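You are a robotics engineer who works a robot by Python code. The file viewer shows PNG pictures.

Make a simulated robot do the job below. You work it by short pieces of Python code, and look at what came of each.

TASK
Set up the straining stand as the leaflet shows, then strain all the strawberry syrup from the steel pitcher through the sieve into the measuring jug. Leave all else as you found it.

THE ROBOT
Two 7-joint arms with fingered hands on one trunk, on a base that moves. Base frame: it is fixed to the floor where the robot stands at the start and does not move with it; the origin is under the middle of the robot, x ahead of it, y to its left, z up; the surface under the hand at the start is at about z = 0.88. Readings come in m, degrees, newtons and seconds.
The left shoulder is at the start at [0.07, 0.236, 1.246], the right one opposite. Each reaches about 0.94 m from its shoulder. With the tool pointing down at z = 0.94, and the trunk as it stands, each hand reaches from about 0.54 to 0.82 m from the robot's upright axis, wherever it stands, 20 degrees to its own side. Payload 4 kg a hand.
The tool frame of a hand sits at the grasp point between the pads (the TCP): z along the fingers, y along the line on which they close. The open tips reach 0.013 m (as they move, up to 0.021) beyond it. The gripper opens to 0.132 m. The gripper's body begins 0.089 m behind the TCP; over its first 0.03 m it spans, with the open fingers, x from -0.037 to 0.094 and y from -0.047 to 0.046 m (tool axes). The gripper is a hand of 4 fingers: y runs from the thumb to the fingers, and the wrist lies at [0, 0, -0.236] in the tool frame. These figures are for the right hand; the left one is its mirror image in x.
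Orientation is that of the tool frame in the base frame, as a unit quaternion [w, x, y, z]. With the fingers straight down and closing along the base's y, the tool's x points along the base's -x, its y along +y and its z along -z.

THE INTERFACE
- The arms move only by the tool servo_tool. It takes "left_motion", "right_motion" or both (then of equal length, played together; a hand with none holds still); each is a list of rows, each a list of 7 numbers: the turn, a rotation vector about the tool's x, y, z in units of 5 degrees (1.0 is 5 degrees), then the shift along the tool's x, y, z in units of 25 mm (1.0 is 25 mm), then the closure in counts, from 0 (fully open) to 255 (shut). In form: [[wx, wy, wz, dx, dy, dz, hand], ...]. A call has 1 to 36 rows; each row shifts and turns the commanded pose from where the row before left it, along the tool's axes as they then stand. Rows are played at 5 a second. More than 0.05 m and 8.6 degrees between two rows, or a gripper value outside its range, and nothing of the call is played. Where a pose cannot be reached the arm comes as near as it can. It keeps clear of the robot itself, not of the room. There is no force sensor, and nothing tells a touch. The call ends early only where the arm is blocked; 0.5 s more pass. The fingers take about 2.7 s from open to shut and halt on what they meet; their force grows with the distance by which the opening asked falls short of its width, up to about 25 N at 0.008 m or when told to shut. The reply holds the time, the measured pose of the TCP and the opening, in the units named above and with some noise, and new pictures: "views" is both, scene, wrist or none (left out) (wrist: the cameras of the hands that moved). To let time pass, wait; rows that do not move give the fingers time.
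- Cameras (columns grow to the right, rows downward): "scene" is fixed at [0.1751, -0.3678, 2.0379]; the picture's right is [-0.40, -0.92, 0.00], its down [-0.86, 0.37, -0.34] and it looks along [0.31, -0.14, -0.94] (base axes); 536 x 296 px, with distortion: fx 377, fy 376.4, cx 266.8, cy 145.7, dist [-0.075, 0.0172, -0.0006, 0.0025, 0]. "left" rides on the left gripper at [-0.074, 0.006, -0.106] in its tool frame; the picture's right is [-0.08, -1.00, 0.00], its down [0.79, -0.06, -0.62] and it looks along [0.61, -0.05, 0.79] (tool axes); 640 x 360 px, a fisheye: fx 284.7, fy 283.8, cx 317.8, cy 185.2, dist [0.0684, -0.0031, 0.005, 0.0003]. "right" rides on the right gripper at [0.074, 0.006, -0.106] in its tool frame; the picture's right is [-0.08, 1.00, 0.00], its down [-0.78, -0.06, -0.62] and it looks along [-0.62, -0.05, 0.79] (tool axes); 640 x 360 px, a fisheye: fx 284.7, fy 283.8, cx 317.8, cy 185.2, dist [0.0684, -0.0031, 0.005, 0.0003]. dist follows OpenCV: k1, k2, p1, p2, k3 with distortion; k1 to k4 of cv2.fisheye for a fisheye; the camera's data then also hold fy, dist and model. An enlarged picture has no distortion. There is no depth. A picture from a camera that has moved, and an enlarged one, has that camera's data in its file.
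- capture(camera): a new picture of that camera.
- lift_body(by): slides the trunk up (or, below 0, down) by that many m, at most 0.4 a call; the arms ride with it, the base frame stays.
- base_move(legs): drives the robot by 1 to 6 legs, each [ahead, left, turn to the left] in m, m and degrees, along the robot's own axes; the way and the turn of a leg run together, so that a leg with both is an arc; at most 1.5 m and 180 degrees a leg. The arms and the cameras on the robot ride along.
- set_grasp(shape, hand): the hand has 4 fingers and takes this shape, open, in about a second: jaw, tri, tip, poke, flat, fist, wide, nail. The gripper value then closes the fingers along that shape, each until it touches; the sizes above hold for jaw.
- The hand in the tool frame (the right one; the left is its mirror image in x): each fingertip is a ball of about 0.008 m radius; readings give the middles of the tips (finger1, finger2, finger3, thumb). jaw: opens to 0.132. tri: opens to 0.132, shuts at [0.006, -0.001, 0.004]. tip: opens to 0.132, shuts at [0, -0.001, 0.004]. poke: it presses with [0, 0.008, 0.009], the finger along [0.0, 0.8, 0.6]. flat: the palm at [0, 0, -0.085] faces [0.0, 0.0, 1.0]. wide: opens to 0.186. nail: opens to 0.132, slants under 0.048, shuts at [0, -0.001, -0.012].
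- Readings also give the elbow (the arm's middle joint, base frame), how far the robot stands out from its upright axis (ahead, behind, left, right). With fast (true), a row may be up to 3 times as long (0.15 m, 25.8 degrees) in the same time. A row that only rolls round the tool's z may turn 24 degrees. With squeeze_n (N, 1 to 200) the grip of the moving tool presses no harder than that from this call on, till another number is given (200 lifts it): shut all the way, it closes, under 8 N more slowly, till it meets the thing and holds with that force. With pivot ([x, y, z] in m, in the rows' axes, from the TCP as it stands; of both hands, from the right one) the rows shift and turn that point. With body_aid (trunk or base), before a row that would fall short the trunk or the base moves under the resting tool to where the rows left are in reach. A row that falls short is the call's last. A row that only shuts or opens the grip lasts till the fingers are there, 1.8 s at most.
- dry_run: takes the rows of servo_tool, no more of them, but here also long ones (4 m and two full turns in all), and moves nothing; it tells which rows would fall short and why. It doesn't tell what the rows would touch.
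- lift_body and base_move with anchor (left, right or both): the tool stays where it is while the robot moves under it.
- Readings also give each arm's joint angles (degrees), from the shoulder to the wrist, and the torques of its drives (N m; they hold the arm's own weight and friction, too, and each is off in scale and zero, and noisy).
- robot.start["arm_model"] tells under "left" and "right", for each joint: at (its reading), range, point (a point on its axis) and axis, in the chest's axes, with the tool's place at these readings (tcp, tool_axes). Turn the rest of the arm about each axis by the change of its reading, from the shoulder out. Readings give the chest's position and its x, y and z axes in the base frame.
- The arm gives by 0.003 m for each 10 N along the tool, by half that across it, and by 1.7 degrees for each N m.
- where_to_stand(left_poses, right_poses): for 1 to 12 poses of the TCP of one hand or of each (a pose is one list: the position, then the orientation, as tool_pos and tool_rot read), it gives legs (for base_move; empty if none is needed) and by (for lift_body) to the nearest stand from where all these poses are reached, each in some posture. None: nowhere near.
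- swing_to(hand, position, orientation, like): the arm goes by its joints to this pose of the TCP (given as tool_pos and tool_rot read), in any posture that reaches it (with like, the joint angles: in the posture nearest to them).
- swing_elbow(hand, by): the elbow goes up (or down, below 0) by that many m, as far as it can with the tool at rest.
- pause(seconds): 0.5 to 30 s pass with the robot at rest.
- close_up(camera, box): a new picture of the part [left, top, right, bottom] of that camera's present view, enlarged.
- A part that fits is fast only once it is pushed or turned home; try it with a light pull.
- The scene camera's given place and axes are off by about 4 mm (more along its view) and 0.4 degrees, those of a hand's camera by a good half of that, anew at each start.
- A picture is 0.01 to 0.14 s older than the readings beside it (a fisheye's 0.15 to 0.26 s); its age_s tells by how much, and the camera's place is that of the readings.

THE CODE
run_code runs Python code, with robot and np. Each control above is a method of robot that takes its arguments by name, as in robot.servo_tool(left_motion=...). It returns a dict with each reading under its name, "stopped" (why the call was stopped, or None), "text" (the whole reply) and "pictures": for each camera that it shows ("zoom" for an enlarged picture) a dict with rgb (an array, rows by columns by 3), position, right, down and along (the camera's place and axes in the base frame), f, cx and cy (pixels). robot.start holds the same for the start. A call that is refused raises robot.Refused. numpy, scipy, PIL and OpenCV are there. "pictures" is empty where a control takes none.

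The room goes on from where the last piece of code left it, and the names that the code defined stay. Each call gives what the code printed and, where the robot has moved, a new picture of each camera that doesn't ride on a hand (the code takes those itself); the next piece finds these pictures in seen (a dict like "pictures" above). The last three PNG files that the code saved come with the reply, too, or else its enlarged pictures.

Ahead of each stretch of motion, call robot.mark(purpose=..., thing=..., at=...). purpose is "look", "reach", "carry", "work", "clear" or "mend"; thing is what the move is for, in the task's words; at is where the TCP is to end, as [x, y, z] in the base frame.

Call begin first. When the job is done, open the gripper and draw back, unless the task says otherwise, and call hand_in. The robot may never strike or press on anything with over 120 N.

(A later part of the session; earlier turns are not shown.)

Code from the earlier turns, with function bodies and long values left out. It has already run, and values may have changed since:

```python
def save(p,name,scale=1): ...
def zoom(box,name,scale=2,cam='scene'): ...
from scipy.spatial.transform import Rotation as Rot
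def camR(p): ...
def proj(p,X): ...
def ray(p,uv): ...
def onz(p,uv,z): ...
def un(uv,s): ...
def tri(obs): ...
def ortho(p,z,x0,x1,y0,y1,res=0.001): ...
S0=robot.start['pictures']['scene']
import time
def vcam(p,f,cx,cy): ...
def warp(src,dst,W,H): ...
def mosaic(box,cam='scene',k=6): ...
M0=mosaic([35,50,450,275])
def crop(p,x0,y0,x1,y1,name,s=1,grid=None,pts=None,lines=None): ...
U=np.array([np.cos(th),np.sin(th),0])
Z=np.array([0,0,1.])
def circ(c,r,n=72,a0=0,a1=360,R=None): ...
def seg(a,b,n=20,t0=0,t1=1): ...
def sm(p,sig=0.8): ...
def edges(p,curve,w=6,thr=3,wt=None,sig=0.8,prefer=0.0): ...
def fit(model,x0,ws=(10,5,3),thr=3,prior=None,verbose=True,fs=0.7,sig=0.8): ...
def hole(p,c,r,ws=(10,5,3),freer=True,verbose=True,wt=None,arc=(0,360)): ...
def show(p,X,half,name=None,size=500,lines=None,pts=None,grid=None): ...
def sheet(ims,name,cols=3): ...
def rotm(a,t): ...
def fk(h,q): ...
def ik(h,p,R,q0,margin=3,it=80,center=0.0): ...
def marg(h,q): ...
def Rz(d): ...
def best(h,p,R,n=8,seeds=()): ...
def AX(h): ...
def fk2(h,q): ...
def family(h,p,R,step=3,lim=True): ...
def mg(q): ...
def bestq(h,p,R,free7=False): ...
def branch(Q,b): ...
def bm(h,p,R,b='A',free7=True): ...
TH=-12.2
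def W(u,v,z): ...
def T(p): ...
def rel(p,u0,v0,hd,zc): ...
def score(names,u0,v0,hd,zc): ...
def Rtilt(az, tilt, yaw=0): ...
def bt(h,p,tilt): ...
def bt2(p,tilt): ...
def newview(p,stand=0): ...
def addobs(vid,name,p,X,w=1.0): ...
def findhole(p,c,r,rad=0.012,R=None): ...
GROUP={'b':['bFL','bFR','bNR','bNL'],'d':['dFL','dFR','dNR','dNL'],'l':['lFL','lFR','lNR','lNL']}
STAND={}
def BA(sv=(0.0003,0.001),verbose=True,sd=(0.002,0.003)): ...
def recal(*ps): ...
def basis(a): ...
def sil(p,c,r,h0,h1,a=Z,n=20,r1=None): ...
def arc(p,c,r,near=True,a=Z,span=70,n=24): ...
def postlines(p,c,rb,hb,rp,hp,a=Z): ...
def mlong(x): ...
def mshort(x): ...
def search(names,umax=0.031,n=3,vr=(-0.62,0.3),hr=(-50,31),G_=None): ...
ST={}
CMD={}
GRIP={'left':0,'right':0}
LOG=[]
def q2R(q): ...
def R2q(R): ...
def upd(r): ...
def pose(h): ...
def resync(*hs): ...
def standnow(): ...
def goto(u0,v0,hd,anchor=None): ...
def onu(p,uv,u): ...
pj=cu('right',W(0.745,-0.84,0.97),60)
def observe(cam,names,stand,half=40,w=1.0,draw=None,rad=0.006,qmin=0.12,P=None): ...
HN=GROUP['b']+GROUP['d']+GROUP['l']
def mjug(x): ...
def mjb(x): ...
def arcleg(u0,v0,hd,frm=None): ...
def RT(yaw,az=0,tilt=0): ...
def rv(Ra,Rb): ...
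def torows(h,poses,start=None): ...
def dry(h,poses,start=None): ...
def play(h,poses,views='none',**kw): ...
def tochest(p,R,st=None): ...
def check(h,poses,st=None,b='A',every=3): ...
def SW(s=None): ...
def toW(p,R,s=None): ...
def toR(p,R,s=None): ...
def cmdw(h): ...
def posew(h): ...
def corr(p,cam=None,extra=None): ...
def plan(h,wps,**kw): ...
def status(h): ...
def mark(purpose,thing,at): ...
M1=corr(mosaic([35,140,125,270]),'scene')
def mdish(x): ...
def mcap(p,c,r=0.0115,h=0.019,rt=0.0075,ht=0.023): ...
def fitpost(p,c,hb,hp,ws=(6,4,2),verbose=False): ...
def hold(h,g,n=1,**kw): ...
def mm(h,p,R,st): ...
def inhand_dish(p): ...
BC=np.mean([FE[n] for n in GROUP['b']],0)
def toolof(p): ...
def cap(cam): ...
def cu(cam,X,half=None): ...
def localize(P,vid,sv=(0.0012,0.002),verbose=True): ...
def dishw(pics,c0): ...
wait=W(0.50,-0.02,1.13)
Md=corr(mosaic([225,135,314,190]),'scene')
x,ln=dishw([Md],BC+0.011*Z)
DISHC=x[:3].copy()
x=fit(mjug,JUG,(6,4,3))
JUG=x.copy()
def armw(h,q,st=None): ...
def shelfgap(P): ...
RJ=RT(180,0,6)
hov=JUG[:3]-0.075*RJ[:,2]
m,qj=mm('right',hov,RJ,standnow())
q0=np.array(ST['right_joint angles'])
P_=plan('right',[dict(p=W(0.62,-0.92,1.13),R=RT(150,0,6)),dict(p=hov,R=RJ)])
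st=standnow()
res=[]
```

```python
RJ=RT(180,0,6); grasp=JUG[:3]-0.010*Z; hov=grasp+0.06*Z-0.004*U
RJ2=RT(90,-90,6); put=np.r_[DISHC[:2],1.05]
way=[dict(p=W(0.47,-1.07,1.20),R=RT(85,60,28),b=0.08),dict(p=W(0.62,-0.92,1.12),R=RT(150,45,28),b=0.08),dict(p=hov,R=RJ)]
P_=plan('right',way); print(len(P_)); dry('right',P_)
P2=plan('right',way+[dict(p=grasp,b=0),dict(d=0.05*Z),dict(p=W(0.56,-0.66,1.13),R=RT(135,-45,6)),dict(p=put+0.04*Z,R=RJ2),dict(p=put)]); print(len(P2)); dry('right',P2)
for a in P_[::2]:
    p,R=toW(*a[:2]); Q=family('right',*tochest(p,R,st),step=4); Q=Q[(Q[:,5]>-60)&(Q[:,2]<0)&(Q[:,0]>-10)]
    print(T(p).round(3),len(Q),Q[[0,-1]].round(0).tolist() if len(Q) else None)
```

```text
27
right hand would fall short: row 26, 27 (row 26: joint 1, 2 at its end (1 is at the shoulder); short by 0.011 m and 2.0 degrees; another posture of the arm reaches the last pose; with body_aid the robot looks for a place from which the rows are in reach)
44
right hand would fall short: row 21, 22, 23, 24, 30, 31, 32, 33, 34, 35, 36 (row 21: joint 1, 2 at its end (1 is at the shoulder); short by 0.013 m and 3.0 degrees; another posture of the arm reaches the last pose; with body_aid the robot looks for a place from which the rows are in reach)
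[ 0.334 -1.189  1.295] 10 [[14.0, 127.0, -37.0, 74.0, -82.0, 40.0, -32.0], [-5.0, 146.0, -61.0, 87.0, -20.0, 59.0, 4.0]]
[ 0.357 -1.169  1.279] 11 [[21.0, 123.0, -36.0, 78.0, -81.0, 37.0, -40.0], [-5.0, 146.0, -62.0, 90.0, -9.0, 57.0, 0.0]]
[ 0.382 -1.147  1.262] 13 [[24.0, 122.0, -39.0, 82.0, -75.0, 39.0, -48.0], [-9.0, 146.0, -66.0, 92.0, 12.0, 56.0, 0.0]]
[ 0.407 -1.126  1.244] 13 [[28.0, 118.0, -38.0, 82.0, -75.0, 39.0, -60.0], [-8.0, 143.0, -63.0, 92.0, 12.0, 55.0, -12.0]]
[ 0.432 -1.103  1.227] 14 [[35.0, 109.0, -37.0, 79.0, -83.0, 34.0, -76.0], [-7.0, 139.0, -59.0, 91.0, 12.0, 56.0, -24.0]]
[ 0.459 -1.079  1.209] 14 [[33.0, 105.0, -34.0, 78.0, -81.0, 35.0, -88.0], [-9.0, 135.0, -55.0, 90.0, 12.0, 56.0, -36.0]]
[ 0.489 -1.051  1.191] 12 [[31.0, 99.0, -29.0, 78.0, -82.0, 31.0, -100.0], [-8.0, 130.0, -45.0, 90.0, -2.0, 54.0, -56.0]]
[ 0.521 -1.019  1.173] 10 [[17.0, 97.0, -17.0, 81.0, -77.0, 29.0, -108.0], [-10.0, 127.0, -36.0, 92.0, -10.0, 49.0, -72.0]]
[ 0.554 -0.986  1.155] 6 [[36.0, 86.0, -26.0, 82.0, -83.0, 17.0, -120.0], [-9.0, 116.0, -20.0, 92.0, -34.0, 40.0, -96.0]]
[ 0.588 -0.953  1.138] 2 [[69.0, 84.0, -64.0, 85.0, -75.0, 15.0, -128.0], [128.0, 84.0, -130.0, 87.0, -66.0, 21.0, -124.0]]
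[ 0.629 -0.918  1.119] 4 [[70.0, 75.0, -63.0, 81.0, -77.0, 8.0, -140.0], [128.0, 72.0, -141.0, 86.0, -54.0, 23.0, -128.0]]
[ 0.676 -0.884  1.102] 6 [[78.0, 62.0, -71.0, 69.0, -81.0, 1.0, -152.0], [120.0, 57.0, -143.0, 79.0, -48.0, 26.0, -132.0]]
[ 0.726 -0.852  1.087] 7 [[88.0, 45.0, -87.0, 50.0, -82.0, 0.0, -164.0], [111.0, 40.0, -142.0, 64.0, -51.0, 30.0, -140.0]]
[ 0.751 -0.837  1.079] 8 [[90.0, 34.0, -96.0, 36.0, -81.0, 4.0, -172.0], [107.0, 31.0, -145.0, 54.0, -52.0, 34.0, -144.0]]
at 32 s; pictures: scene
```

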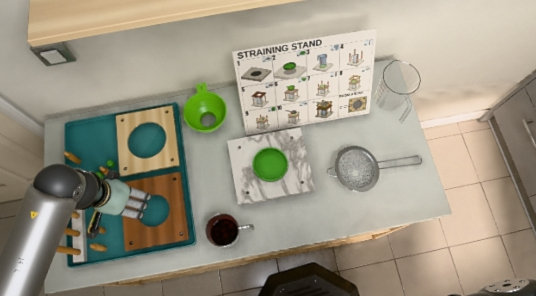

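```python
pe_=W(0.63,-0.885,1.125); Re_=RT(155,40,28)
Q=branch(family('right',*tochest(pe_,Re_,st),step=1),'A'); out=[]
for qq in Q:
    F=[armw('right',q0+(qq-q0)*t,st) for t in np.linspace(0,1,11)]; out.append((pe_[2]-min(f[0][2] for f in F),mg(qq).min(),qq.round(0)))
for o in out: print(o)
ok=[o for o in out if o[0]<0.045 and o[1]>=8]; qq=max(ok,key=lambda o:o[1])[2]; print(qq)
for t in np.linspace(0,1,9):
    p,R,P=armw('right',q0+(qq-q0)*t); print(T(p).round(3),T(R[:,2]).round(2),'gap %.3f'%shelfgap(P))
mark('reach','measuring jug',grasp)
pr_,Rr_=toR(pe_,Re_)
r=upd(robot.swing_to(hand='right',position=[float(t) for t in pr_],orientation=R2q(Rr_),like=[float(t) for t in qq])); CMD['right']=(pr_,Rr_); status('right')
P2=plan('right',[dict(p=hov,R=RJ),dict(p=grasp,b=0),dict(d=0.05*Z),dict(p=W(0.56,-0.66,1.13),R=RT(135,-45,6)),dict(p=put+0.04*Z,R=RJ2),dict(p=put)]); print(len(P2)); dry('right',P2)
pR=cap('right'); save(pR,'a.png',1.5)
```

```text
(np.float64(0.024943715731486238), np.float64(11.15112239905848), array([  55.,   77.,  -47.,   91.,  -73.,    4., -139.]))
(np.float64(0.028617309513842226), np.float64(13.54184167281528), array([  61.,   78.,  -56.,   91.,  -70.,    6., -138.]))
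(np.float64(0.03401372286637727), np.float64(15.762487651863424), array([  69.,   79.,  -65.,   92.,  -68.,    7., -137.]))
(np.float64(0.040856679343183044), np.float64(17.999311652445584), array([  77.,   80.,  -75.,   92.,  -66.,    8., -136.]))
(np.float64(0.049008494119812784), np.float64(20.246816934881366), array([  87.,   80.,  -87.,   93.,  -64.,   10., -135.]))
(np.float64(0.0575101806798064), np.float64(22.36504780101376), array([  96.,   80.,  -97.,   93.,  -62.,   11., -134.]))
(np.float64(0.0658254006686092), np.float64(24.435766707149), array([ 104.,   80., -107.,   94.,  -60.,   12., -133.]))
(np.float64(0.07362459331240023), np.float64(26.51264526629683), array([ 112.,   79., -117.,   94.,  -57.,   13., -132.]))
(np.float64(0.08124942717884598), np.float64(21.872133274377305), array([ 118.,   78., -125.,   94.,  -55.,   14., -131.]))
(np.float64(0.08911077998572248), np.float64(14.43970355960775), array([ 124.,   78., -133.,   95.,  -53.,   15., -130.]))
(np.float64(0.09564966695707744), np.float64(8.459250323183937), array([ 129.,   77., -139.,   95.,  -51.,   16., -129.]))
(np.float64(0.10135428216243847), np.float64(3.313966544751338), array([ 132.,   76., -144.,   95.,  -49.,   16., -128.]))
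[  77.   80.  -75.   92.  -66.    8. -136.]
[ 0.329 -1.193  1.299] [ 0.  0. -1.] gap 0.286
[ 0.326 -1.189  1.245] [ 0.05  0.06 -1.  ] gap 0.300
[ 0.34  -1.172  1.192] [ 0.09  0.12 -0.99] gap 0.303
[ 0.37  -1.144  1.146] [ 0.13  0.18 -0.97] gap 0.295
[ 0.413 -1.105  1.111] [ 0.18  0.23 -0.96] gap 0.278
[ 0.464 -1.059  1.091] [ 0.22  0.26 -0.94] gap 0.253
[ 0.521 -1.007  1.087] [ 0.26  0.28 -0.92] gap 0.222
[ 0.578 -0.951  1.099] [ 0.31  0.29 -0.9 ] gap 0.185
[ 0.631 -0.893  1.127] [ 0.37  0.29 -0.88] gap 0.145
right t=36.2 T [ 0.6301 -0.8845  1.1223] err mm [ 0.1  0.5 -2.7] deg [-0.22  0.16 -0.11] open 0.1317 q [76.8, 79.7, -74.3, 92.2, -66.9, 8.1, -136.0] chest z 1.4058 stopped None
24
every row is in reach
at 36 s; pictures: scene, a.png
```

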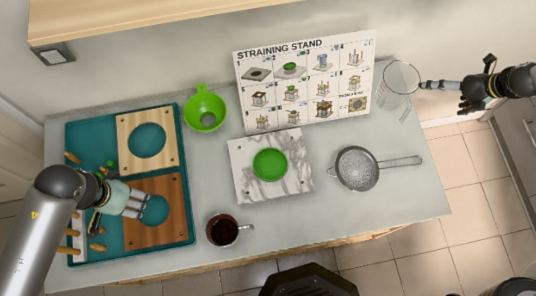

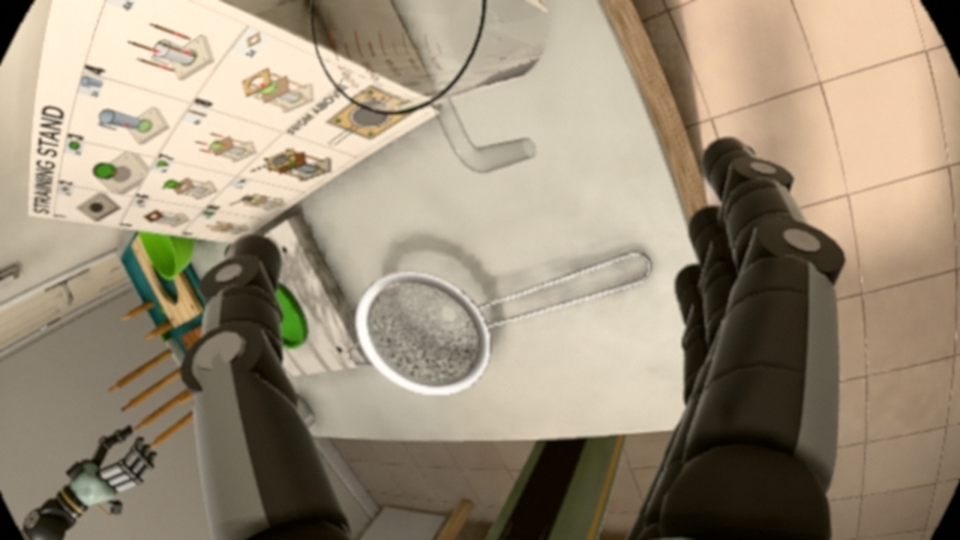

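```python
_cap=cap
def cap(cam,wait=0.5):
    time.sleep(wait); return _cap(cam)
pR=cap('right'); save(pR,'a.png',1.5); print(pR['age_s'])
v_=observe('right',GROUP['b'],2,P=pR)
PSa=cu('right',W(0.52,-0.72,0.91),125)
mark('reach','measuring jug',grasp)
play('right',plan('right',[dict(p=hov,R=RJ,v=0.03)]))
pR=cap('right'); v_=observe('right',GROUP['b'],2,P=pR); 
pj2=cu('right',JUG[:3],130)
a0=TH
x=fit(lambda x:[(pj2,circ(np.array(x[:3]),0.0578,100,a0+50,a0+310),[-.6,-.6,-.6])],JUG[:3],(16,10,5,3)); print('jug seen',T(x), 'tool by cam',T(toolof(pR)[0]))
JS=x.copy()
sheet([crop(pj2,0,0,640,640,None,1,None,lines=[circ(x,0.0578)]),crop(pR,0,0,640,360,None,1)],'b.png',2)
```

```text
0.187
  bFL [-2.3  6.2] 0.0123 0.01 skip
  bFR [-5.6  3.6] 0.0102 0.23 ok
  bNR [-5.8  3.8] 0.0101 0.39 ok
  bNL [-3.9 -0.5] 0.0116 0.17 skip
right t=38.8 T [ 0.7493 -0.8355  1.078 ] err mm [-1.3  1.2 -0.8] deg [ 0.29  0.15 -0.13] open 0.1317 q [96.9, 34.9, -113.5, 43.8, -74.0, 16.6, -163.4] chest z 1.4022 stopped None
  bFL [-4.5  2. ] 0.0101 0.41 ok
  bFR [-4.1  1.2] 0.0102 0.44 ok
  bNR [-4.7  1.3] 0.0102 0.27 ok
  bNL [-5.2  2.3] 0.0099 0.43 ok
  fit n=96/100 med=0.11 in=0.97 [ 0.5586 -0.9763  1.0298]
jug seen [ 0.7523 -0.8362  1.0298] tool by cam [ 0.7485 -0.8357  1.0785]
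at 39 s; pictures: scene, a.png, b.png
```

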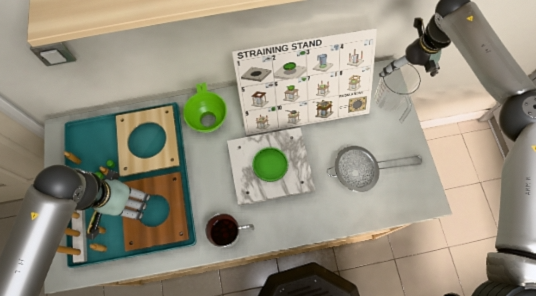

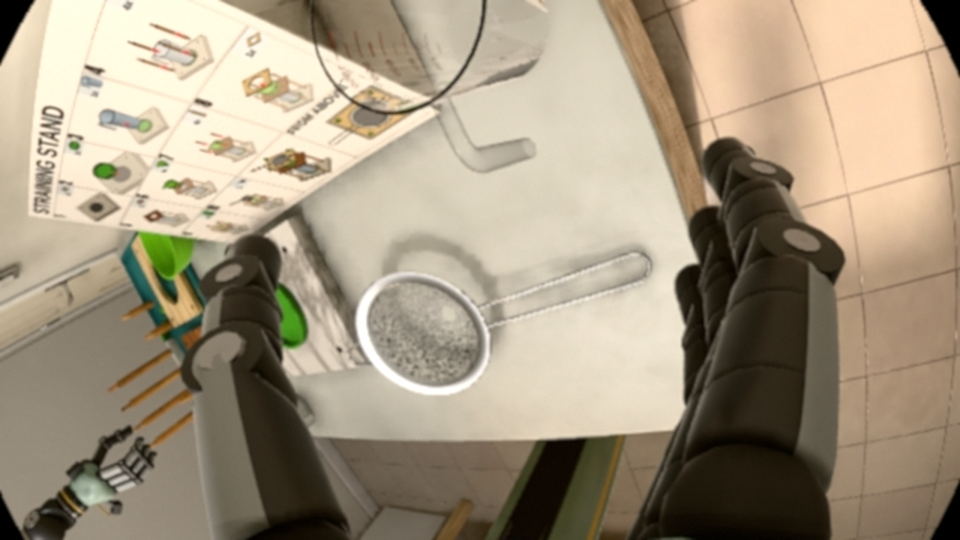

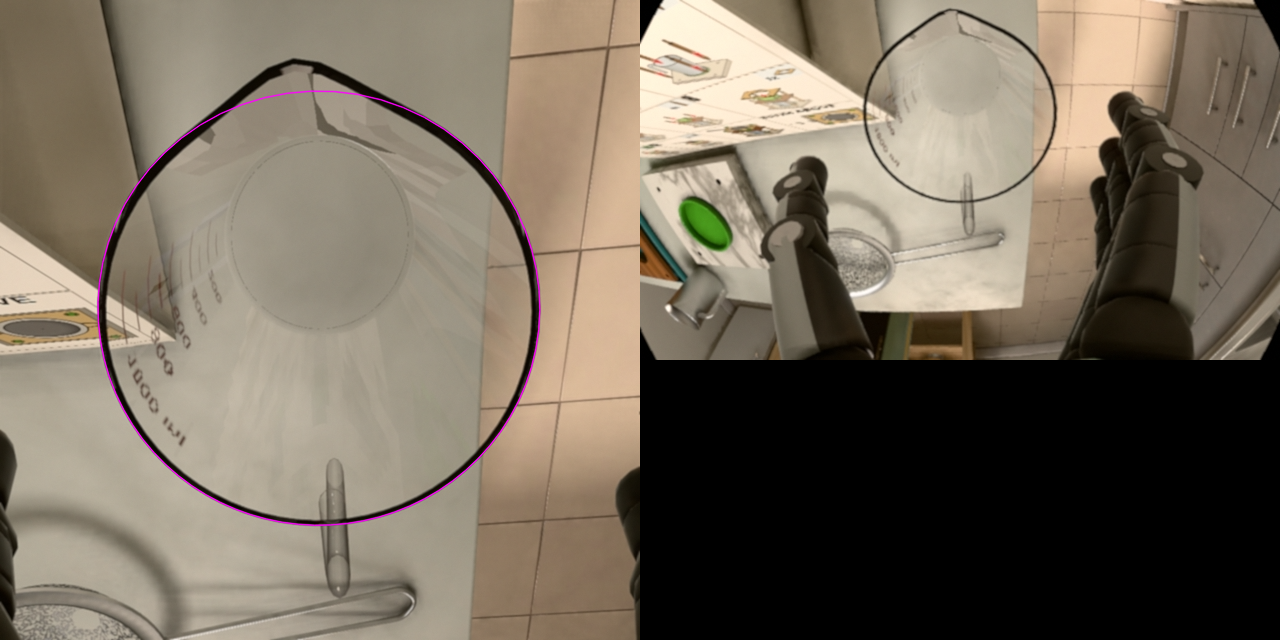

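```python
BA(sv=(0.001,0.002),sd=(0.004,0.005))
recal(pj2,pR,M0,M1,S0,Md)
x=fit(lambda x:[(pj2,circ(np.array(x[:3]),0.0578,100,a0+50,a0+310),[-.6,-.6,-.6])],JS,(16,10,5,3)); JS=x.copy()
pt,Rt=toolof(pR); print('jug seen',T(x),'tool',T(pt))
print('handle az',np.degrees(np.arctan2(*(T(onz(pj2,(338,575),1.022)-JS)[[1,0]]))))
d=JS-0.011*Z+0.001*RJ[:,1]-pt; print(T(d))
p,R=cmdw('right')
play('right',plan('right',[dict(d=np.r_[d[:2],-0.02],v=0.02,b=0.01),dict(p=p+d,v=0.02)]))
pR=cap('right'); save(pR,'a.png',1.5)
```

```text
cost 37.1 nobs 130
scene [-1.93 -0.45  2.45  3.93 -3.63 -5.11] +- [1.53 1.82 1.93 1.49 1.26 1.33]
left [ 1.7   0.51 -2.34  0.33  1.97  0.47] +- [0.58 0.97 1.21 1.   1.19 1.19]
right [-0.52 -0.71  2.77  0.83 -2.01  2.24] +- [0.78 0.99 1.4  1.27 1.15 1.25]
res mm rms 0.059 worst [(1, 'lNR', 0.23), (4, 'dFL', 0.18), (11, 'bNR', 0.16), (1, 'lNL', 0.16)]
view rms [0.45 0.68 0.36 0.76 0.65 0.74] stands {1: array([-2.92,  0.13, -1.84]), 2: array([-3.01,  0.67,  0.1 ])}
bFL [ 0.6669 -0.3103  0.9082] [0.87 0.85 1.42]
bNR [ 0.5172 -0.4807  0.9082] [0.89 0.86 1.42]
dNL [0.4303 0.0548 0.9102] [0.91 0.87 1.43]
lNL [0.6644 0.0557 0.9101] [0.95 0.91 1.44]
pattern 0.1701 0.1501
  fit n=96/100 med=0.11 in=0.97 [ 0.5595 -0.9783  1.03  ]
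jug seen [ 0.7536 -0.838   1.03  ] tool [ 0.7478 -0.8375  1.0785]
handle az -179.84501705134917
[ 0.0058 -0.0015 -0.0595]
right t=41.1 T [ 0.7553 -0.8397  1.0202] err mm [-0.3  0.3  0.9] deg [ 0.29  0.15 -0.13] open 0.1317 q [93.0, 31.4, -123.0, 40.0, -64.1, 23.6, -159.6] chest z 1.4006 stopped None
at 41 s; pictures: scene, a.png
```

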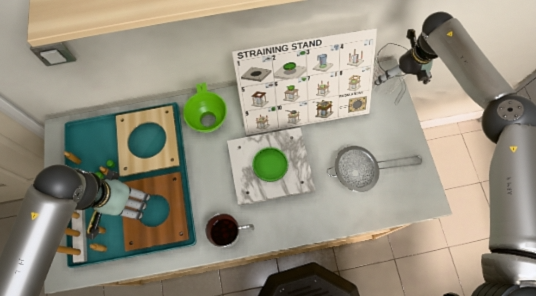

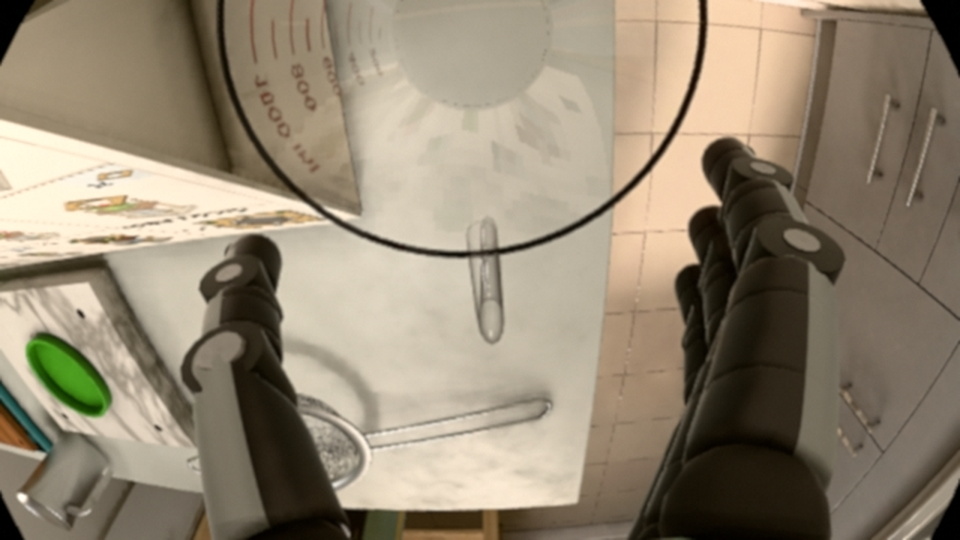

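```python
Mj=corr(mosaic([360,20,449,125]),'scene'); pR=cap('right'); pj3=cu('right',W(0.79,-0.84,1.0),170)
sheet([crop(Mj,0,0,640,700,None,1,50,lines=[circ(JUG[:3],0.058),circ([JUG[0],JUG[1],0.883],0.045)]),crop(pj3,0,0,640,640,None,1,50,lines=[circ(JS,0.058),circ([JS[0],JS[1],0.883],0.045)])],'a.png',2)
save(pR,'b.png',1.5); print(ST['right_fingertips'],LOG[-2]['right_joint torques'],ST['right_joint torques'])
```

```text
[[0.0233, 0.0746, 0.0048], [0.0007, 0.0746, 0.0052], [-0.0228, 0.0742, 0.0053], [0.0002, -0.075, 0.004]] [25.86, -1.03, 6.39, -3.5, 0.07, -0.21, -0.16] [26.33, -0.25, 5.37, -4.32, 0.19, -0.21, -0.17]
at 41 s; pictures: a.png, b.png
```

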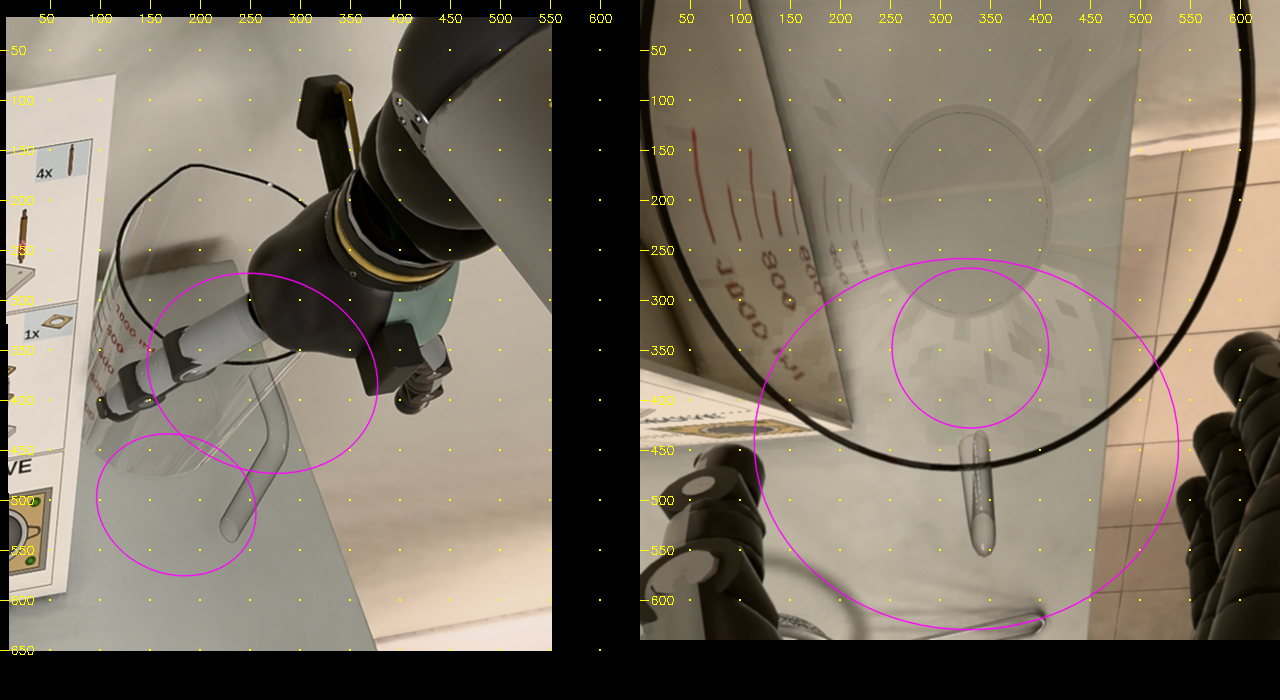

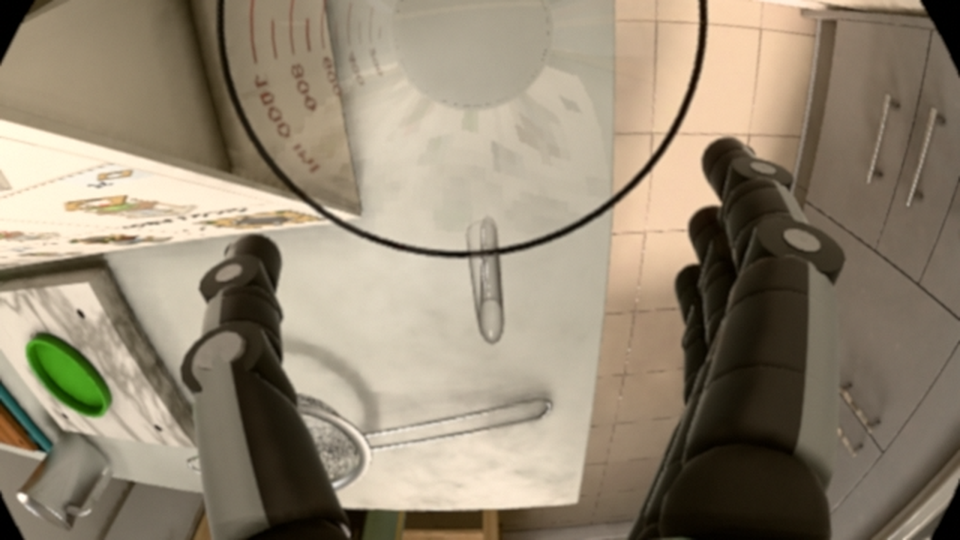

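```python
pt,Rt=toolof(pR)
def intool(p,uv,x0):
    pt,Rt=toolof(p); o=Rt.T@(p['position']-pt); d=Rt.T@ray(p,uv)[0]; return o+d*(x0-o[0])/d[0]
for uv in [(255,235),(280,262),(281,310),(283,360),(305,420),(330,490),(348,530)]: print('thumb',intool(pR,un(uv,1.5),0.0).round(4),intool(pR,un(uv,1.5),-0.008).round(4))
for uv in [(703,160),(688,225),(676,285),(683,350),(680,410),(640,500)]: print('fing',[intool(pR,un(uv,1.5),x).round(4) for x in (0.023,0,-0.023,-0.031)])
def mjug2(x):
    c=np.array(x[:3]); Rd=Rot.from_rotvec([x[3],x[4],0]).as_matrix()
    return [(Mj,circ(c,0.058,80,TH+50,TH+230,R=Rd),[-.6,-.6,-.6]),(pj3,circ(c,0.058,80,TH+80,TH+280,R=Rd),[-.6,-.6,-.6]),(pj3,circ(c-0.1455*Rd[:,2],0.045,60,R=Rd))]
c0=onz(Mj,(228,265),1.029); print(T(c0))
x=fit(mjug2,[*c0,0,0],(25,15,8,4,3),thr=1.5); print(T(x[:3]),np.degrees(x[3:])); J2=x[:3].copy()
print('handle',T(onz(pj3,(343,535),1.022)),T(onz(Mj,(231,530),0.9235)))
print('leaflet BR',T(onz(Mj,(68,593),0.885)),'TR',T(onz(Mj,(115,75),1.1467)),'was',T(onz(M0,(2067,399),0.885)))
ln=[circ(J2,0.058),circ(J2-0.1455*Z,0.045)]
sheet([crop(Mj,0,0,640,700,None,1,lines=ln),crop(pj3,0,0,640,640,None,1,lines=ln)],'a.png',2)
print(LOG[-1]['text'][-600:])
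```

```text
thumb [ 0.     -0.0855  0.0259] [-0.008  -0.0955  0.0401]
thumb [ 0.     -0.0663  0.0058] [-0.008  -0.0742  0.0178]
thumb [ 0.     -0.0563 -0.0187] [-0.008  -0.0631 -0.0094]
thumb [ 0.     -0.0486 -0.0377] [-0.008  -0.0546 -0.0305]
thumb [ 0.     -0.0373 -0.0552] [-0.008  -0.042  -0.0499]
thumb [ 0.     -0.0279 -0.071 ] [-0.008  -0.0315 -0.0674]
thumb [ 0.     -0.0229 -0.0785] [-0.008  -0.0261 -0.0758]
fing [array([0.023 , 0.0709, 0.0127]), array([0.    , 0.1011, 0.0662]), array([-0.023 ,  0.1314,  0.1198]), array([-0.031 ,  0.142 ,  0.1384])]
fing [array([ 0.023 ,  0.0494, -0.0245]), array([0.    , 0.0697, 0.0119]), array([-0.023 ,  0.0901,  0.0482]), array([-0.031 ,  0.0972,  0.0608])]
fing [array([ 0.023 ,  0.0383, -0.045 ]), array([ 0.    ,  0.0536, -0.0182]), array([-0.023 ,  0.0688,  0.0086]), array([-0.031 ,  0.0741,  0.0179])]
fing [array([ 0.023 ,  0.0338, -0.0609]), array([ 0.    ,  0.0469, -0.0414]), array([-0.023 ,  0.06  , -0.0219]), array([-0.031 ,  0.0646, -0.0151])]
fing [array([ 0.023 ,  0.0295, -0.0717]), array([ 0.    ,  0.0407, -0.0573]), array([-0.023 ,  0.0518, -0.0428]), array([-0.031 ,  0.0557, -0.0378])]
fing [array([ 0.023 ,  0.0207, -0.0839]), array([ 0.    ,  0.0278, -0.075 ]), array([-0.023 ,  0.0349, -0.0662]), array([-0.031 ,  0.0373, -0.0631])]
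[ 0.8178 -0.8388  1.029 ]
  fit n=173/220 med=0.49 in=0.68 [ 0.6216 -0.9929  1.0284 -0.0084 -0.0001]
[ 0.8174 -0.8391  1.0284] [-0.4818 -0.0083]
handle [ 0.7314 -0.8418  1.022 ] [ 0.7156 -0.8434  0.9235]
leaflet BR [ 0.7115 -0.7601  0.885 ] TR [ 0.8618 -0.7578  1.1467] was [ 0.7136 -0.759   0.885 ]
 0.0746, 0.0048], [0.0007, 0.0746, 0.0052], [-0.0228, 0.0742, 0.0053], [0.0002, -0.075, 0.004]]
right_joint angles: [93.0, 31.4, -123.0, 40.0, -64.1, 23.6, -159.6]
right_joint torques: [26.33, -0.25, 5.37, -4.32, 0.19, -0.21, -0.17]
right_elbow: [0.2536, -0.9001, 1.3987]
right joints allow a turn about the tool's z of: [360.0, -30.0]
trunk travel left (down, up): [-0.881, 0.059]
robot x, y, heading: [-0.0716, -0.4636, -7.2]
stands out: [0.785, 0.288, 0.623, 0.522]
chest position: [-0.069, -0.4636, 1.4006]
chest axes: [[0.9924, -0.1234, -0.004], [0.1234, 0.9924, -0.0003], [0.004, -0.0001, 1.0]]
at 41 s; pictures: a.png
```

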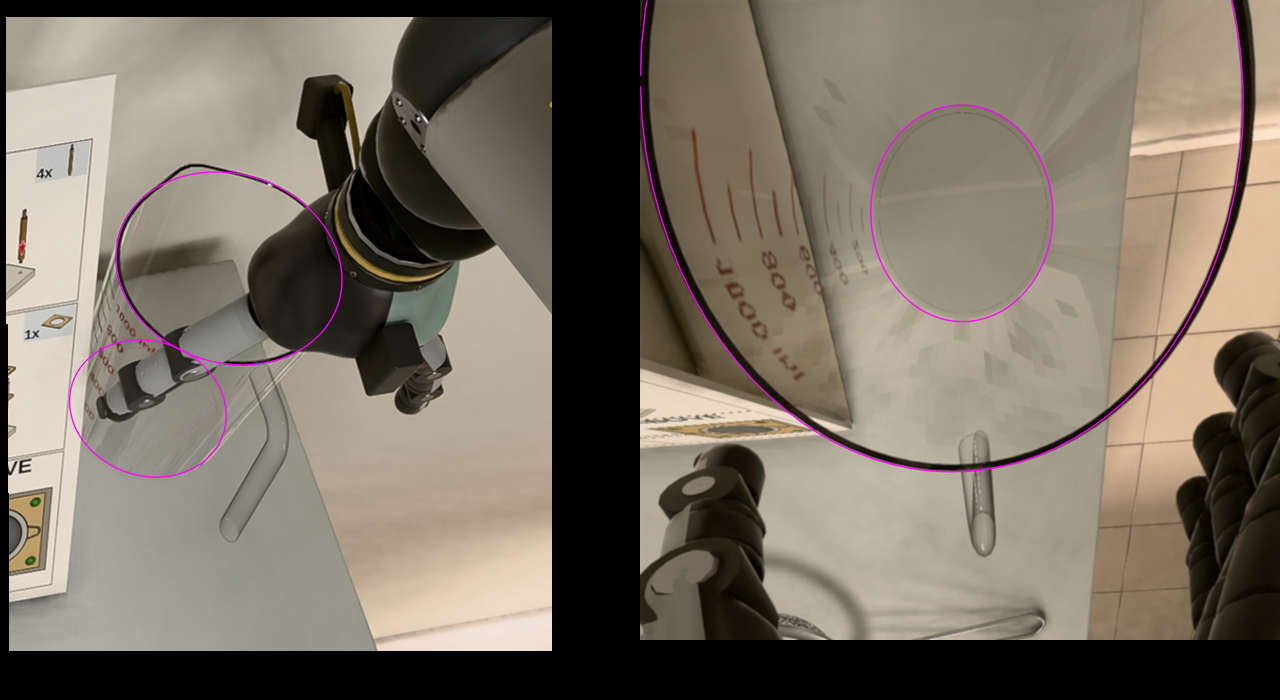

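```python
st=standnow(); put=np.r_[DISHC[:2],1.04]
def mmx(h,p,R,st): return max(mm(h,p+dz*Z,R,st)[0] for dz in (0,0.004))
for s_ in [st,np.r_[st[:3],1.35],np.r_[st[:3],1.30],[0.028,-0.55,12,1.40],[0.028,-0.60,18,1.40],[0.028,-0.56,18,1.40],[0.028,-0.52,15,1.40]]:
    print(np.round(s_,2),{tilt:([round(mmx('right',J2+dz*Z,RT(140,320,tilt),s_)) for dz in (-0.012,0.04)],[round(mmx('right',put+dz*Z,RT(50,230,tilt),s_)) for dz in (0,0.04)]) for tilt in (0,8,14,20)})
```

```text
[ 0.03 -0.47  5.    1.4 ] {0: ([-5, -5], [20, 20]), 8: ([-5, -5], [11, 12]), 14: ([-5, -5], [1, 2]), 20: ([17, 20], [-5, -5])}
[ 0.03 -0.47  5.    1.35] {0: ([-5, -5], [21, 20]), 8: ([-5, -5], [12, 12]), 14: ([-5, -5], [2, 2]), 20: ([20, 18], [-5, -5])}
[ 0.03 -0.47  5.    1.3 ] {0: ([-5, -5], [20, 20]), 8: ([-5, -5], [11, 11]), 14: ([-5, -5], [1, 1]), 20: ([18, 14], [-5, -5])}
[ 0.03 -0.55 12.    1.4 ] {0: ([-5, -5], [18, 18]), 8: ([8, 11], [7, 7]), 14: ([21, 18], [-5, -5]), 20: ([22, 19], [-5, -5])}
[ 0.03 -0.6  18.    1.4 ] {0: ([2, 2], [18, 18]), 8: ([19, 16], [6, 7]), 14: ([20, 18], [-5, -5]), 20: ([21, 18], [-5, -5])}
[ 0.03 -0.56 18.    1.4 ] {0: ([-5, -5], [23, 22]), 8: ([19, 16], [16, 16]), 14: ([21, 18], [6, 7]), 20: ([22, 19], [-5, -5])}
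[ 0.03 -0.52 15.    1.4 ] {0: ([-5, -5], [23, 22]), 8: ([14, 15], [18, 17]), 14: ([21, 18], [10, 10]), 20: ([23, 19], [-5, -5])}
at 41 s; pictures: none, as the robot has not moved
```

```python
S2b=np.array([0.028,-0.545,17,st[3]]); RJ=RT(140,320,8)
hov=J2+W(-0.005,-0.022,0.055)
pc_t,Rc_t=tochest(hov,RJ,S2b); Q=Rz(st[2]+TH); pcar=Q@pc_t+W(st[0],st[1],st[3]); Rcar=Q@Rc_t; print(T(pcar))
mark('mend','measuring jug',J2-0.006*Z)
P_=plan('right',[dict(d=W(-0.012,0,0.055),v=0.025,b=0.015),dict(p=pcar,R=Rcar)]); dry('right',P_)
play('right',P_)
r=upd(robot.set_grasp(shape='wide',hand='right')); GRIP['right']=0; print(ST['right_fingertips'],ST['right_opening'])
hold('right',56); print(ST['right_fingertips'],ST['right_opening'])
pR=cap('right'); save(pR,'a.png',1.5)
```

```text
[ 0.7295 -0.9405  1.0834]
every row is in reach
right t=43.9 T [ 0.7313 -0.9408  1.0841] err mm [ 1.8 -0.3  0.7] deg [0.16 0.08 0.01] open 0.1317 q [97.1, 38.2, -116.3, 36.5, -76.4, 14.3, -122.8] chest z 1.4006 stopped None
[[0.0232, 0.101, -0.0116], [0.0003, 0.1007, -0.012], [-0.0232, 0.1002, -0.012], [-0.0007, -0.1008, -0.0152]] 0.1845
right t=46.5 T [ 0.7313 -0.9407  1.0841] err mm [ 1.8 -0.2  0.7] deg [0.16 0.08 0.01] open 0.1472 q [97.1, 38.2, -116.3, 36.5, -76.4, 14.3, -122.8] chest z 1.4006 stopped None
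[[0.0225, 0.0793, 0.0016], [0.0006, 0.0804, 0.002], [-0.0229, 0.08, 0.0027], [0.0, -0.0808, 0.0003]] 0.1472
at 46 s; pictures: scene, a.png
```

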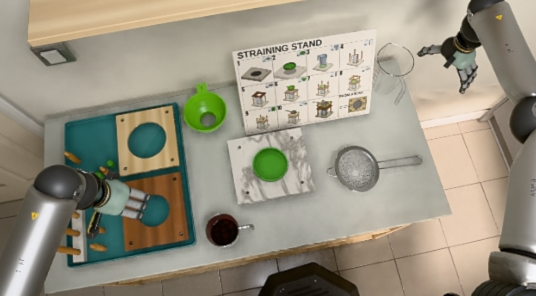

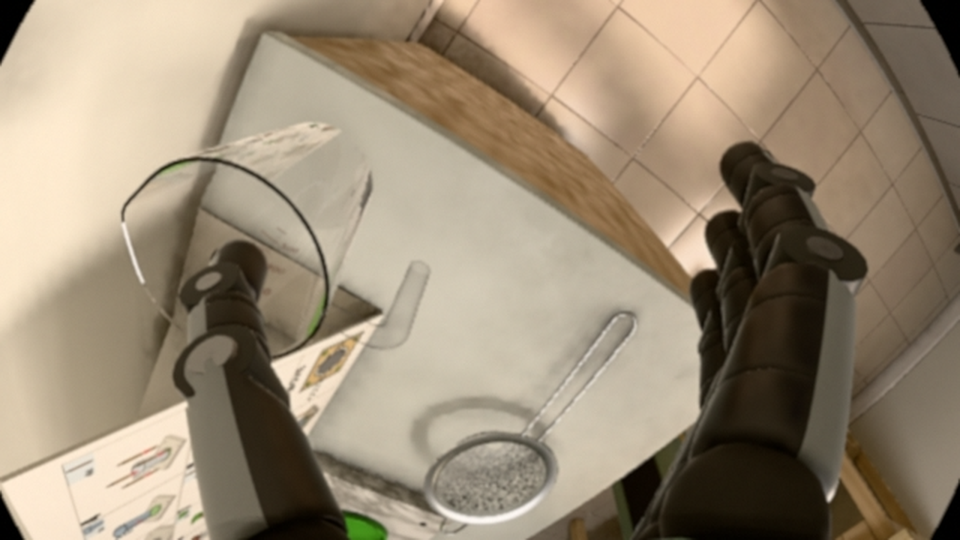

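```python
r=upd(robot.base_move(legs=[arcleg(*S2b[:3])])); resync(); CUR=3; STAND[3]=STAND[2].copy(); print(standnow(),r['stopped']); status('right')
pR=cap('right'); v_=observe('right',GROUP['b'],3,P=pR,rad=0.012)
pL=cap('left'); v_=observe('left',HN,3,P=pL,rad=0.012,draw='c.png')
pj2=cu('right',J2,135)
x=fit(lambda x:[(pj2,circ(np.array(x[:3]),0.0578,100,a0+50,a0+310),[-.6,-.6,-.6])],J2,(24,16,10,5,3)); JS=x.copy(); pt,Rt=toolof(pR); print('jug seen',T(x),'tool',T(pt))
sheet([crop(pj2,0,0,640,640,None,1,None,lines=[circ(x,0.0578)]),crop(pR,0,0,640,360,None,1)],'b.png',2)
```

```text
[ 0.0264 -0.5449 16.7     1.3996] None
right t=48.2 T [ 0.8124 -0.8623  1.0835] err mm [0. 0. 0.] deg [0. 0. 0.] open 0.1465 q [97.1, 38.2, -116.3, 36.4, -76.4, 14.4, -122.9] chest z 1.3996 stopped None
  bFL [  8.7 -10.8] 0.0103 0.0 skip
  bFR [ 0.3 -0.2] 0.0102 0.46 ok
  bNR [-0.3 -0. ] 0.0102 0.55 ok
  bFL [13.6  4.3] 0.0109 0.05 skip
  bFR [  8.6 -13.6] 0.0103 0.0 skip
  bNR [0.2 0.6] 0.0101 0.43 ok
  bNL [10.9  4.4] 0.0065 0.01 skip
  dFL [-3.8  3.4] 0.0137 0.01 skip
  dFR [ 0.5 -0.5] 0.0118 0.37 ok
  dNR [ 0.7 -0.9] 0.012 0.2 ok
  dNL [ 0.8 -0.4] 0.0119 0.14 ok
  lFL [ 0.3 -0.1] 0.0116 0.29 ok
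  lFR [-0.3  0.1] 0.0116 0.31 ok
  lNR [ 0.5 -0.3] 0.0117 0.38 ok
  lNL [ 3.6 -5.6] 0.011 0.04 skip
  fit n=100/100 med=0.17 in=0.98 [ 0.6221 -0.9947  1.0299]
jug seen [ 0.8182 -0.8408  1.0299] tool [ 0.8114 -0.8626  1.0837]
at 48 s; pictures: scene, c.png, b.png
```

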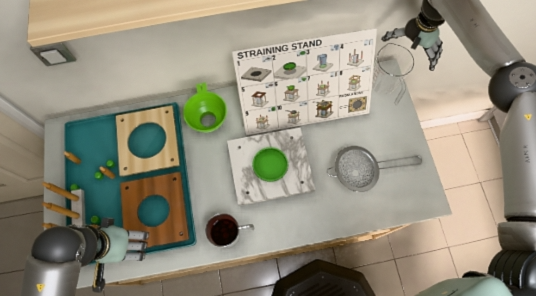

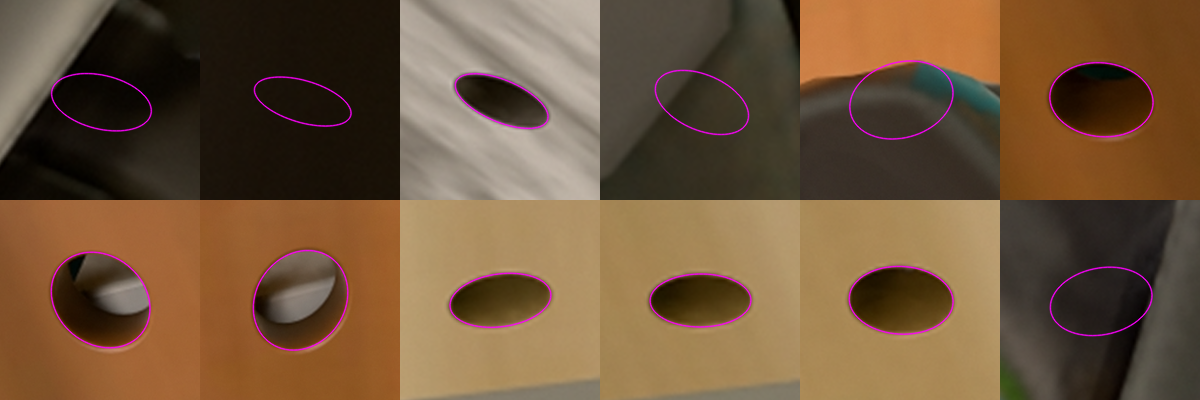

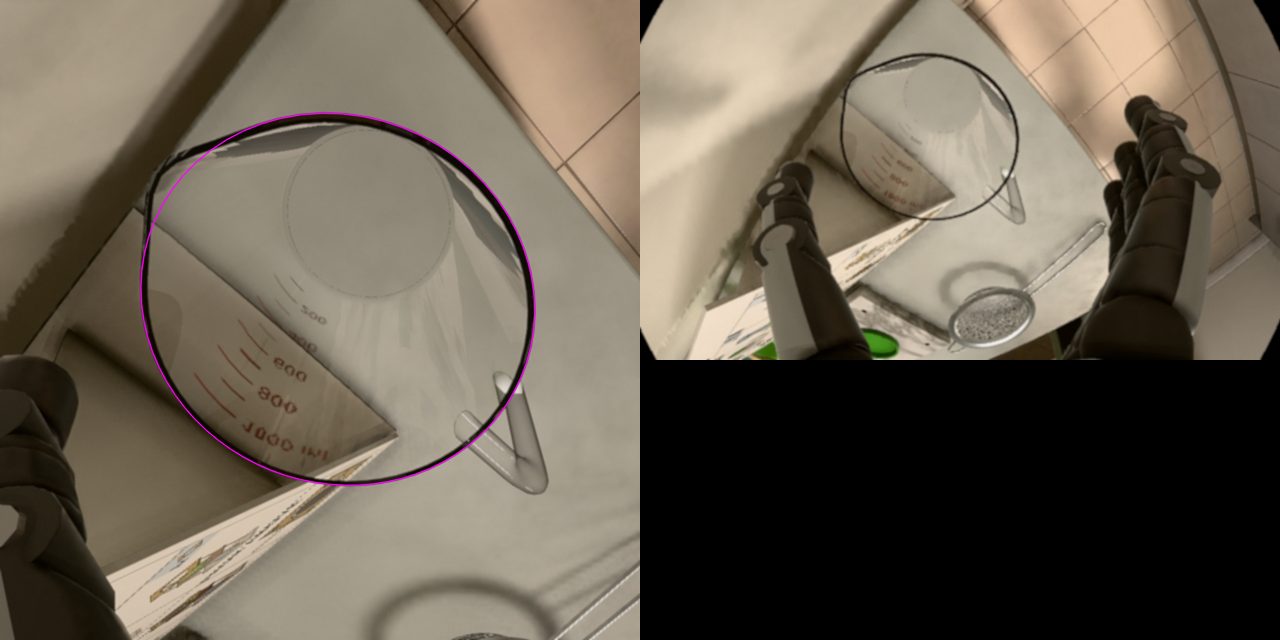

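```python
d=JS-0.007*Z-pt; p,R=cmdw('right'); print(T(d))
P_=plan('right',[dict(d=np.r_[d[:2],-0.022],R=RJ,v=0.02,b=0.01),dict(p=p+d,v=0.012)]); dry('right',P_); play('right',P_)
pR=cap('right'); pj2=cu('right',JS,170)
x=fit(lambda x:[(pj2,circ(np.array(x[:3]),0.0578,100,a0+50,a0+310),[-.6,-.6,-.6])],JS,(24,16,10,5,3)); pt,Rt=toolof(pR); print('jug in tool',Rt.T@(x-pt),T(x))
save(pR,'a.png',1.5)
```

```text
[ 0.0068  0.0218 -0.0609]
every row is in reach
right t=50.5 T [ 0.8192 -0.8394  1.0232] err mm [-0.   1.2  0.6] deg [ 0.21  0.02 -0.14] open 0.1465 q [89.5, 32.5, -117.3, 28.9, -70.7, 17.0, -121.6] chest z 1.3995 stopped None
  fit n=100/100 med=0.16 in=0.91 [ 0.6209 -0.9942  1.0299]
jug in tool [ 0.0003  0.002  -0.0065] [ 0.817  -0.8405  1.0299]
at 51 s; pictures: scene, a.png
```

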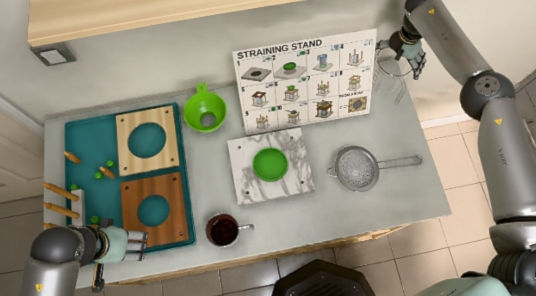

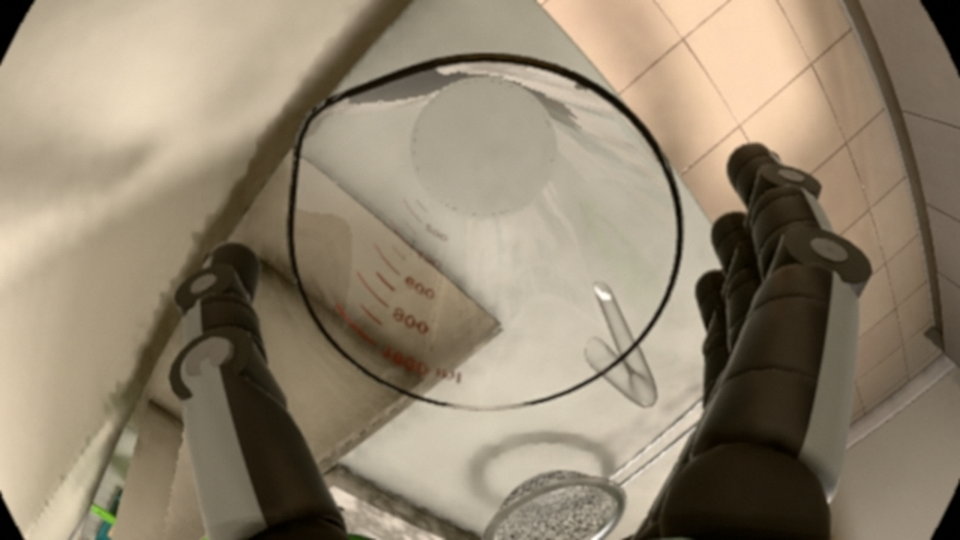

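```python
mark('reach','measuring jug',J2-0.007*Z)
p,R=CMD['right']
play('right',[(p-0.002*Z+0.001*R[:,1],R,70),(p-0.002*Z+0.001*R[:,1],R,255)],squeeze_n=7.5); print(ST['right_fingertips'])
pR=cap('right'); pj2=cu('right',JS,170)
def jugfit(pics,c0,a0,ws=(16,10,5,3),bottom=True):
    def m(x):
        Rd=Rot.from_rotvec([x[3],x[4],0]).as_matrix(); c=np.array(x[:3])
        return [(p,circ(c,0.0578,100,a0+50,a0+310,R=Rd),[-.6,-.6,-.6]) for p in pics]+([(pics[0],circ(c-0.1455*Rd[:,2],0.0448,80,R=Rd))] if bottom else [])
    x=fit(m,[*c0,0,0],ws,thr=1.5); a=Rot.from_rotvec([x[3],x[4],0]).as_matrix()[:,2]
    print('jug rim',T(x[:3]),'bottom',T(x[:3]-0.1455*a),'lean deg',np.degrees(T(a)[:2]).round(2)); return x[:3],a,[t[1] for t in m(x)]
c,a,ln=jugfit([pj2],JS,TH)
sheet([crop(pj2,0,0,640,640,None,1,None,lines=ln),crop(pR,0,0,640,360,None,1)],'b.png',2)
```

```text
right t=52.8 T [ 0.8186 -0.841   1.0206] err mm [-0.   0.3 -0. ] deg [ 0.21  0.02 -0.14] open 0.1104 q [89.3, 32.9, -116.9, 29.5, -70.5, 16.6, -121.4] chest z 1.3995 stopped None
[[0.0231, 0.0568, 0.0055], [0.0002, 0.0645, 0.0056], [-0.0228, 0.0594, 0.0059], [0.0, -0.07, 0.0042]]
  fit n=151/180 med=0.47 in=0.63 [ 0.621  -0.9939  1.0304 -0.0025  0.0073]
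jug rim [ 0.817  -0.8402  1.0304] bottom [ 0.8161 -0.8408  0.8849] lean deg [0.38 0.23]
at 53 s; pictures: scene, b.png
```

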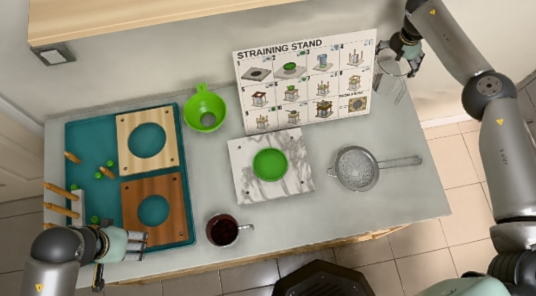

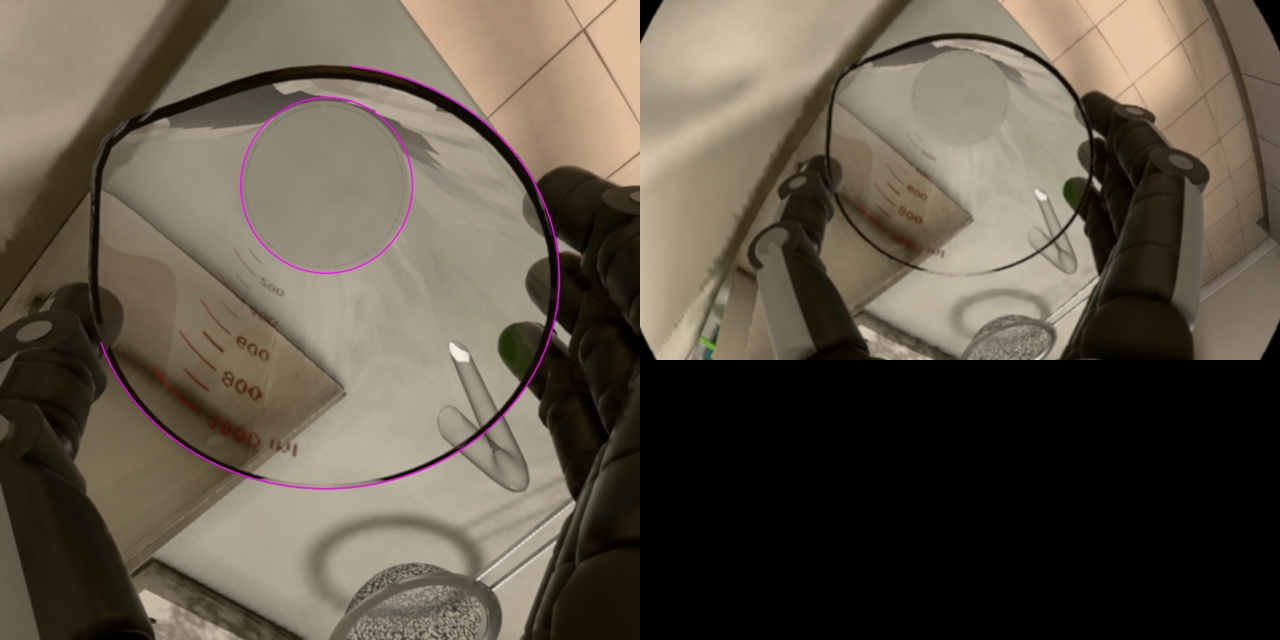

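```python
mark('carry','measuring jug',np.r_[DISHC[:2],1.04])
p,R=CMD['right']
play('right',[(p,R,255),(p,R,255)]+plan('right',[dict(d=0.02*Z,v=0.008)]),squeeze_n=16); print(ST['right_fingertips'],ST['right_joint torques'],LOG[-2]['right_joint torques'])
pR=cap('right'); pj2=cu('right',JS+0.02*Z,170)
c,a,ln=jugfit([pj2],JS+0.02*Z,TH)
sheet([crop(pj2,0,0,640,640,None,1,None,lines=ln),crop(pR,0,0,640,360,None,1)],'b.png',2)
```

```text
right t=54.5 T [ 0.8193 -0.8397  1.042 ] err mm [0.7 1.6 1.4] deg [ 0.21  0.02 -0.14] open 0.1059 q [91.8, 34.1, -116.5, 31.9, -72.5, 15.5, -121.3] chest z 1.3995 stopped None
[[0.0227, 0.0566, 0.0046], [-0.0005, 0.0626, 0.0054], [-0.0222, 0.0598, 0.0052], [-0.0002, -0.0641, 0.0037]] [26.46, 0.16, 4.89, -3.94, 0.04, -0.36, -0.15] [25.88, 0.47, 4.38, -3.96, 0.19, -0.26, -0.2]
  fit n=148/180 med=0.59 in=0.59 [ 0.6217 -0.9942  1.0503 -0.0003 -0.0019]
jug rim [ 0.8178 -0.8403  1.0503] bottom [ 0.818  -0.8403  0.9048] lean deg [-0.11 -0.  ]
at 55 s; pictures: scene, b.png
```

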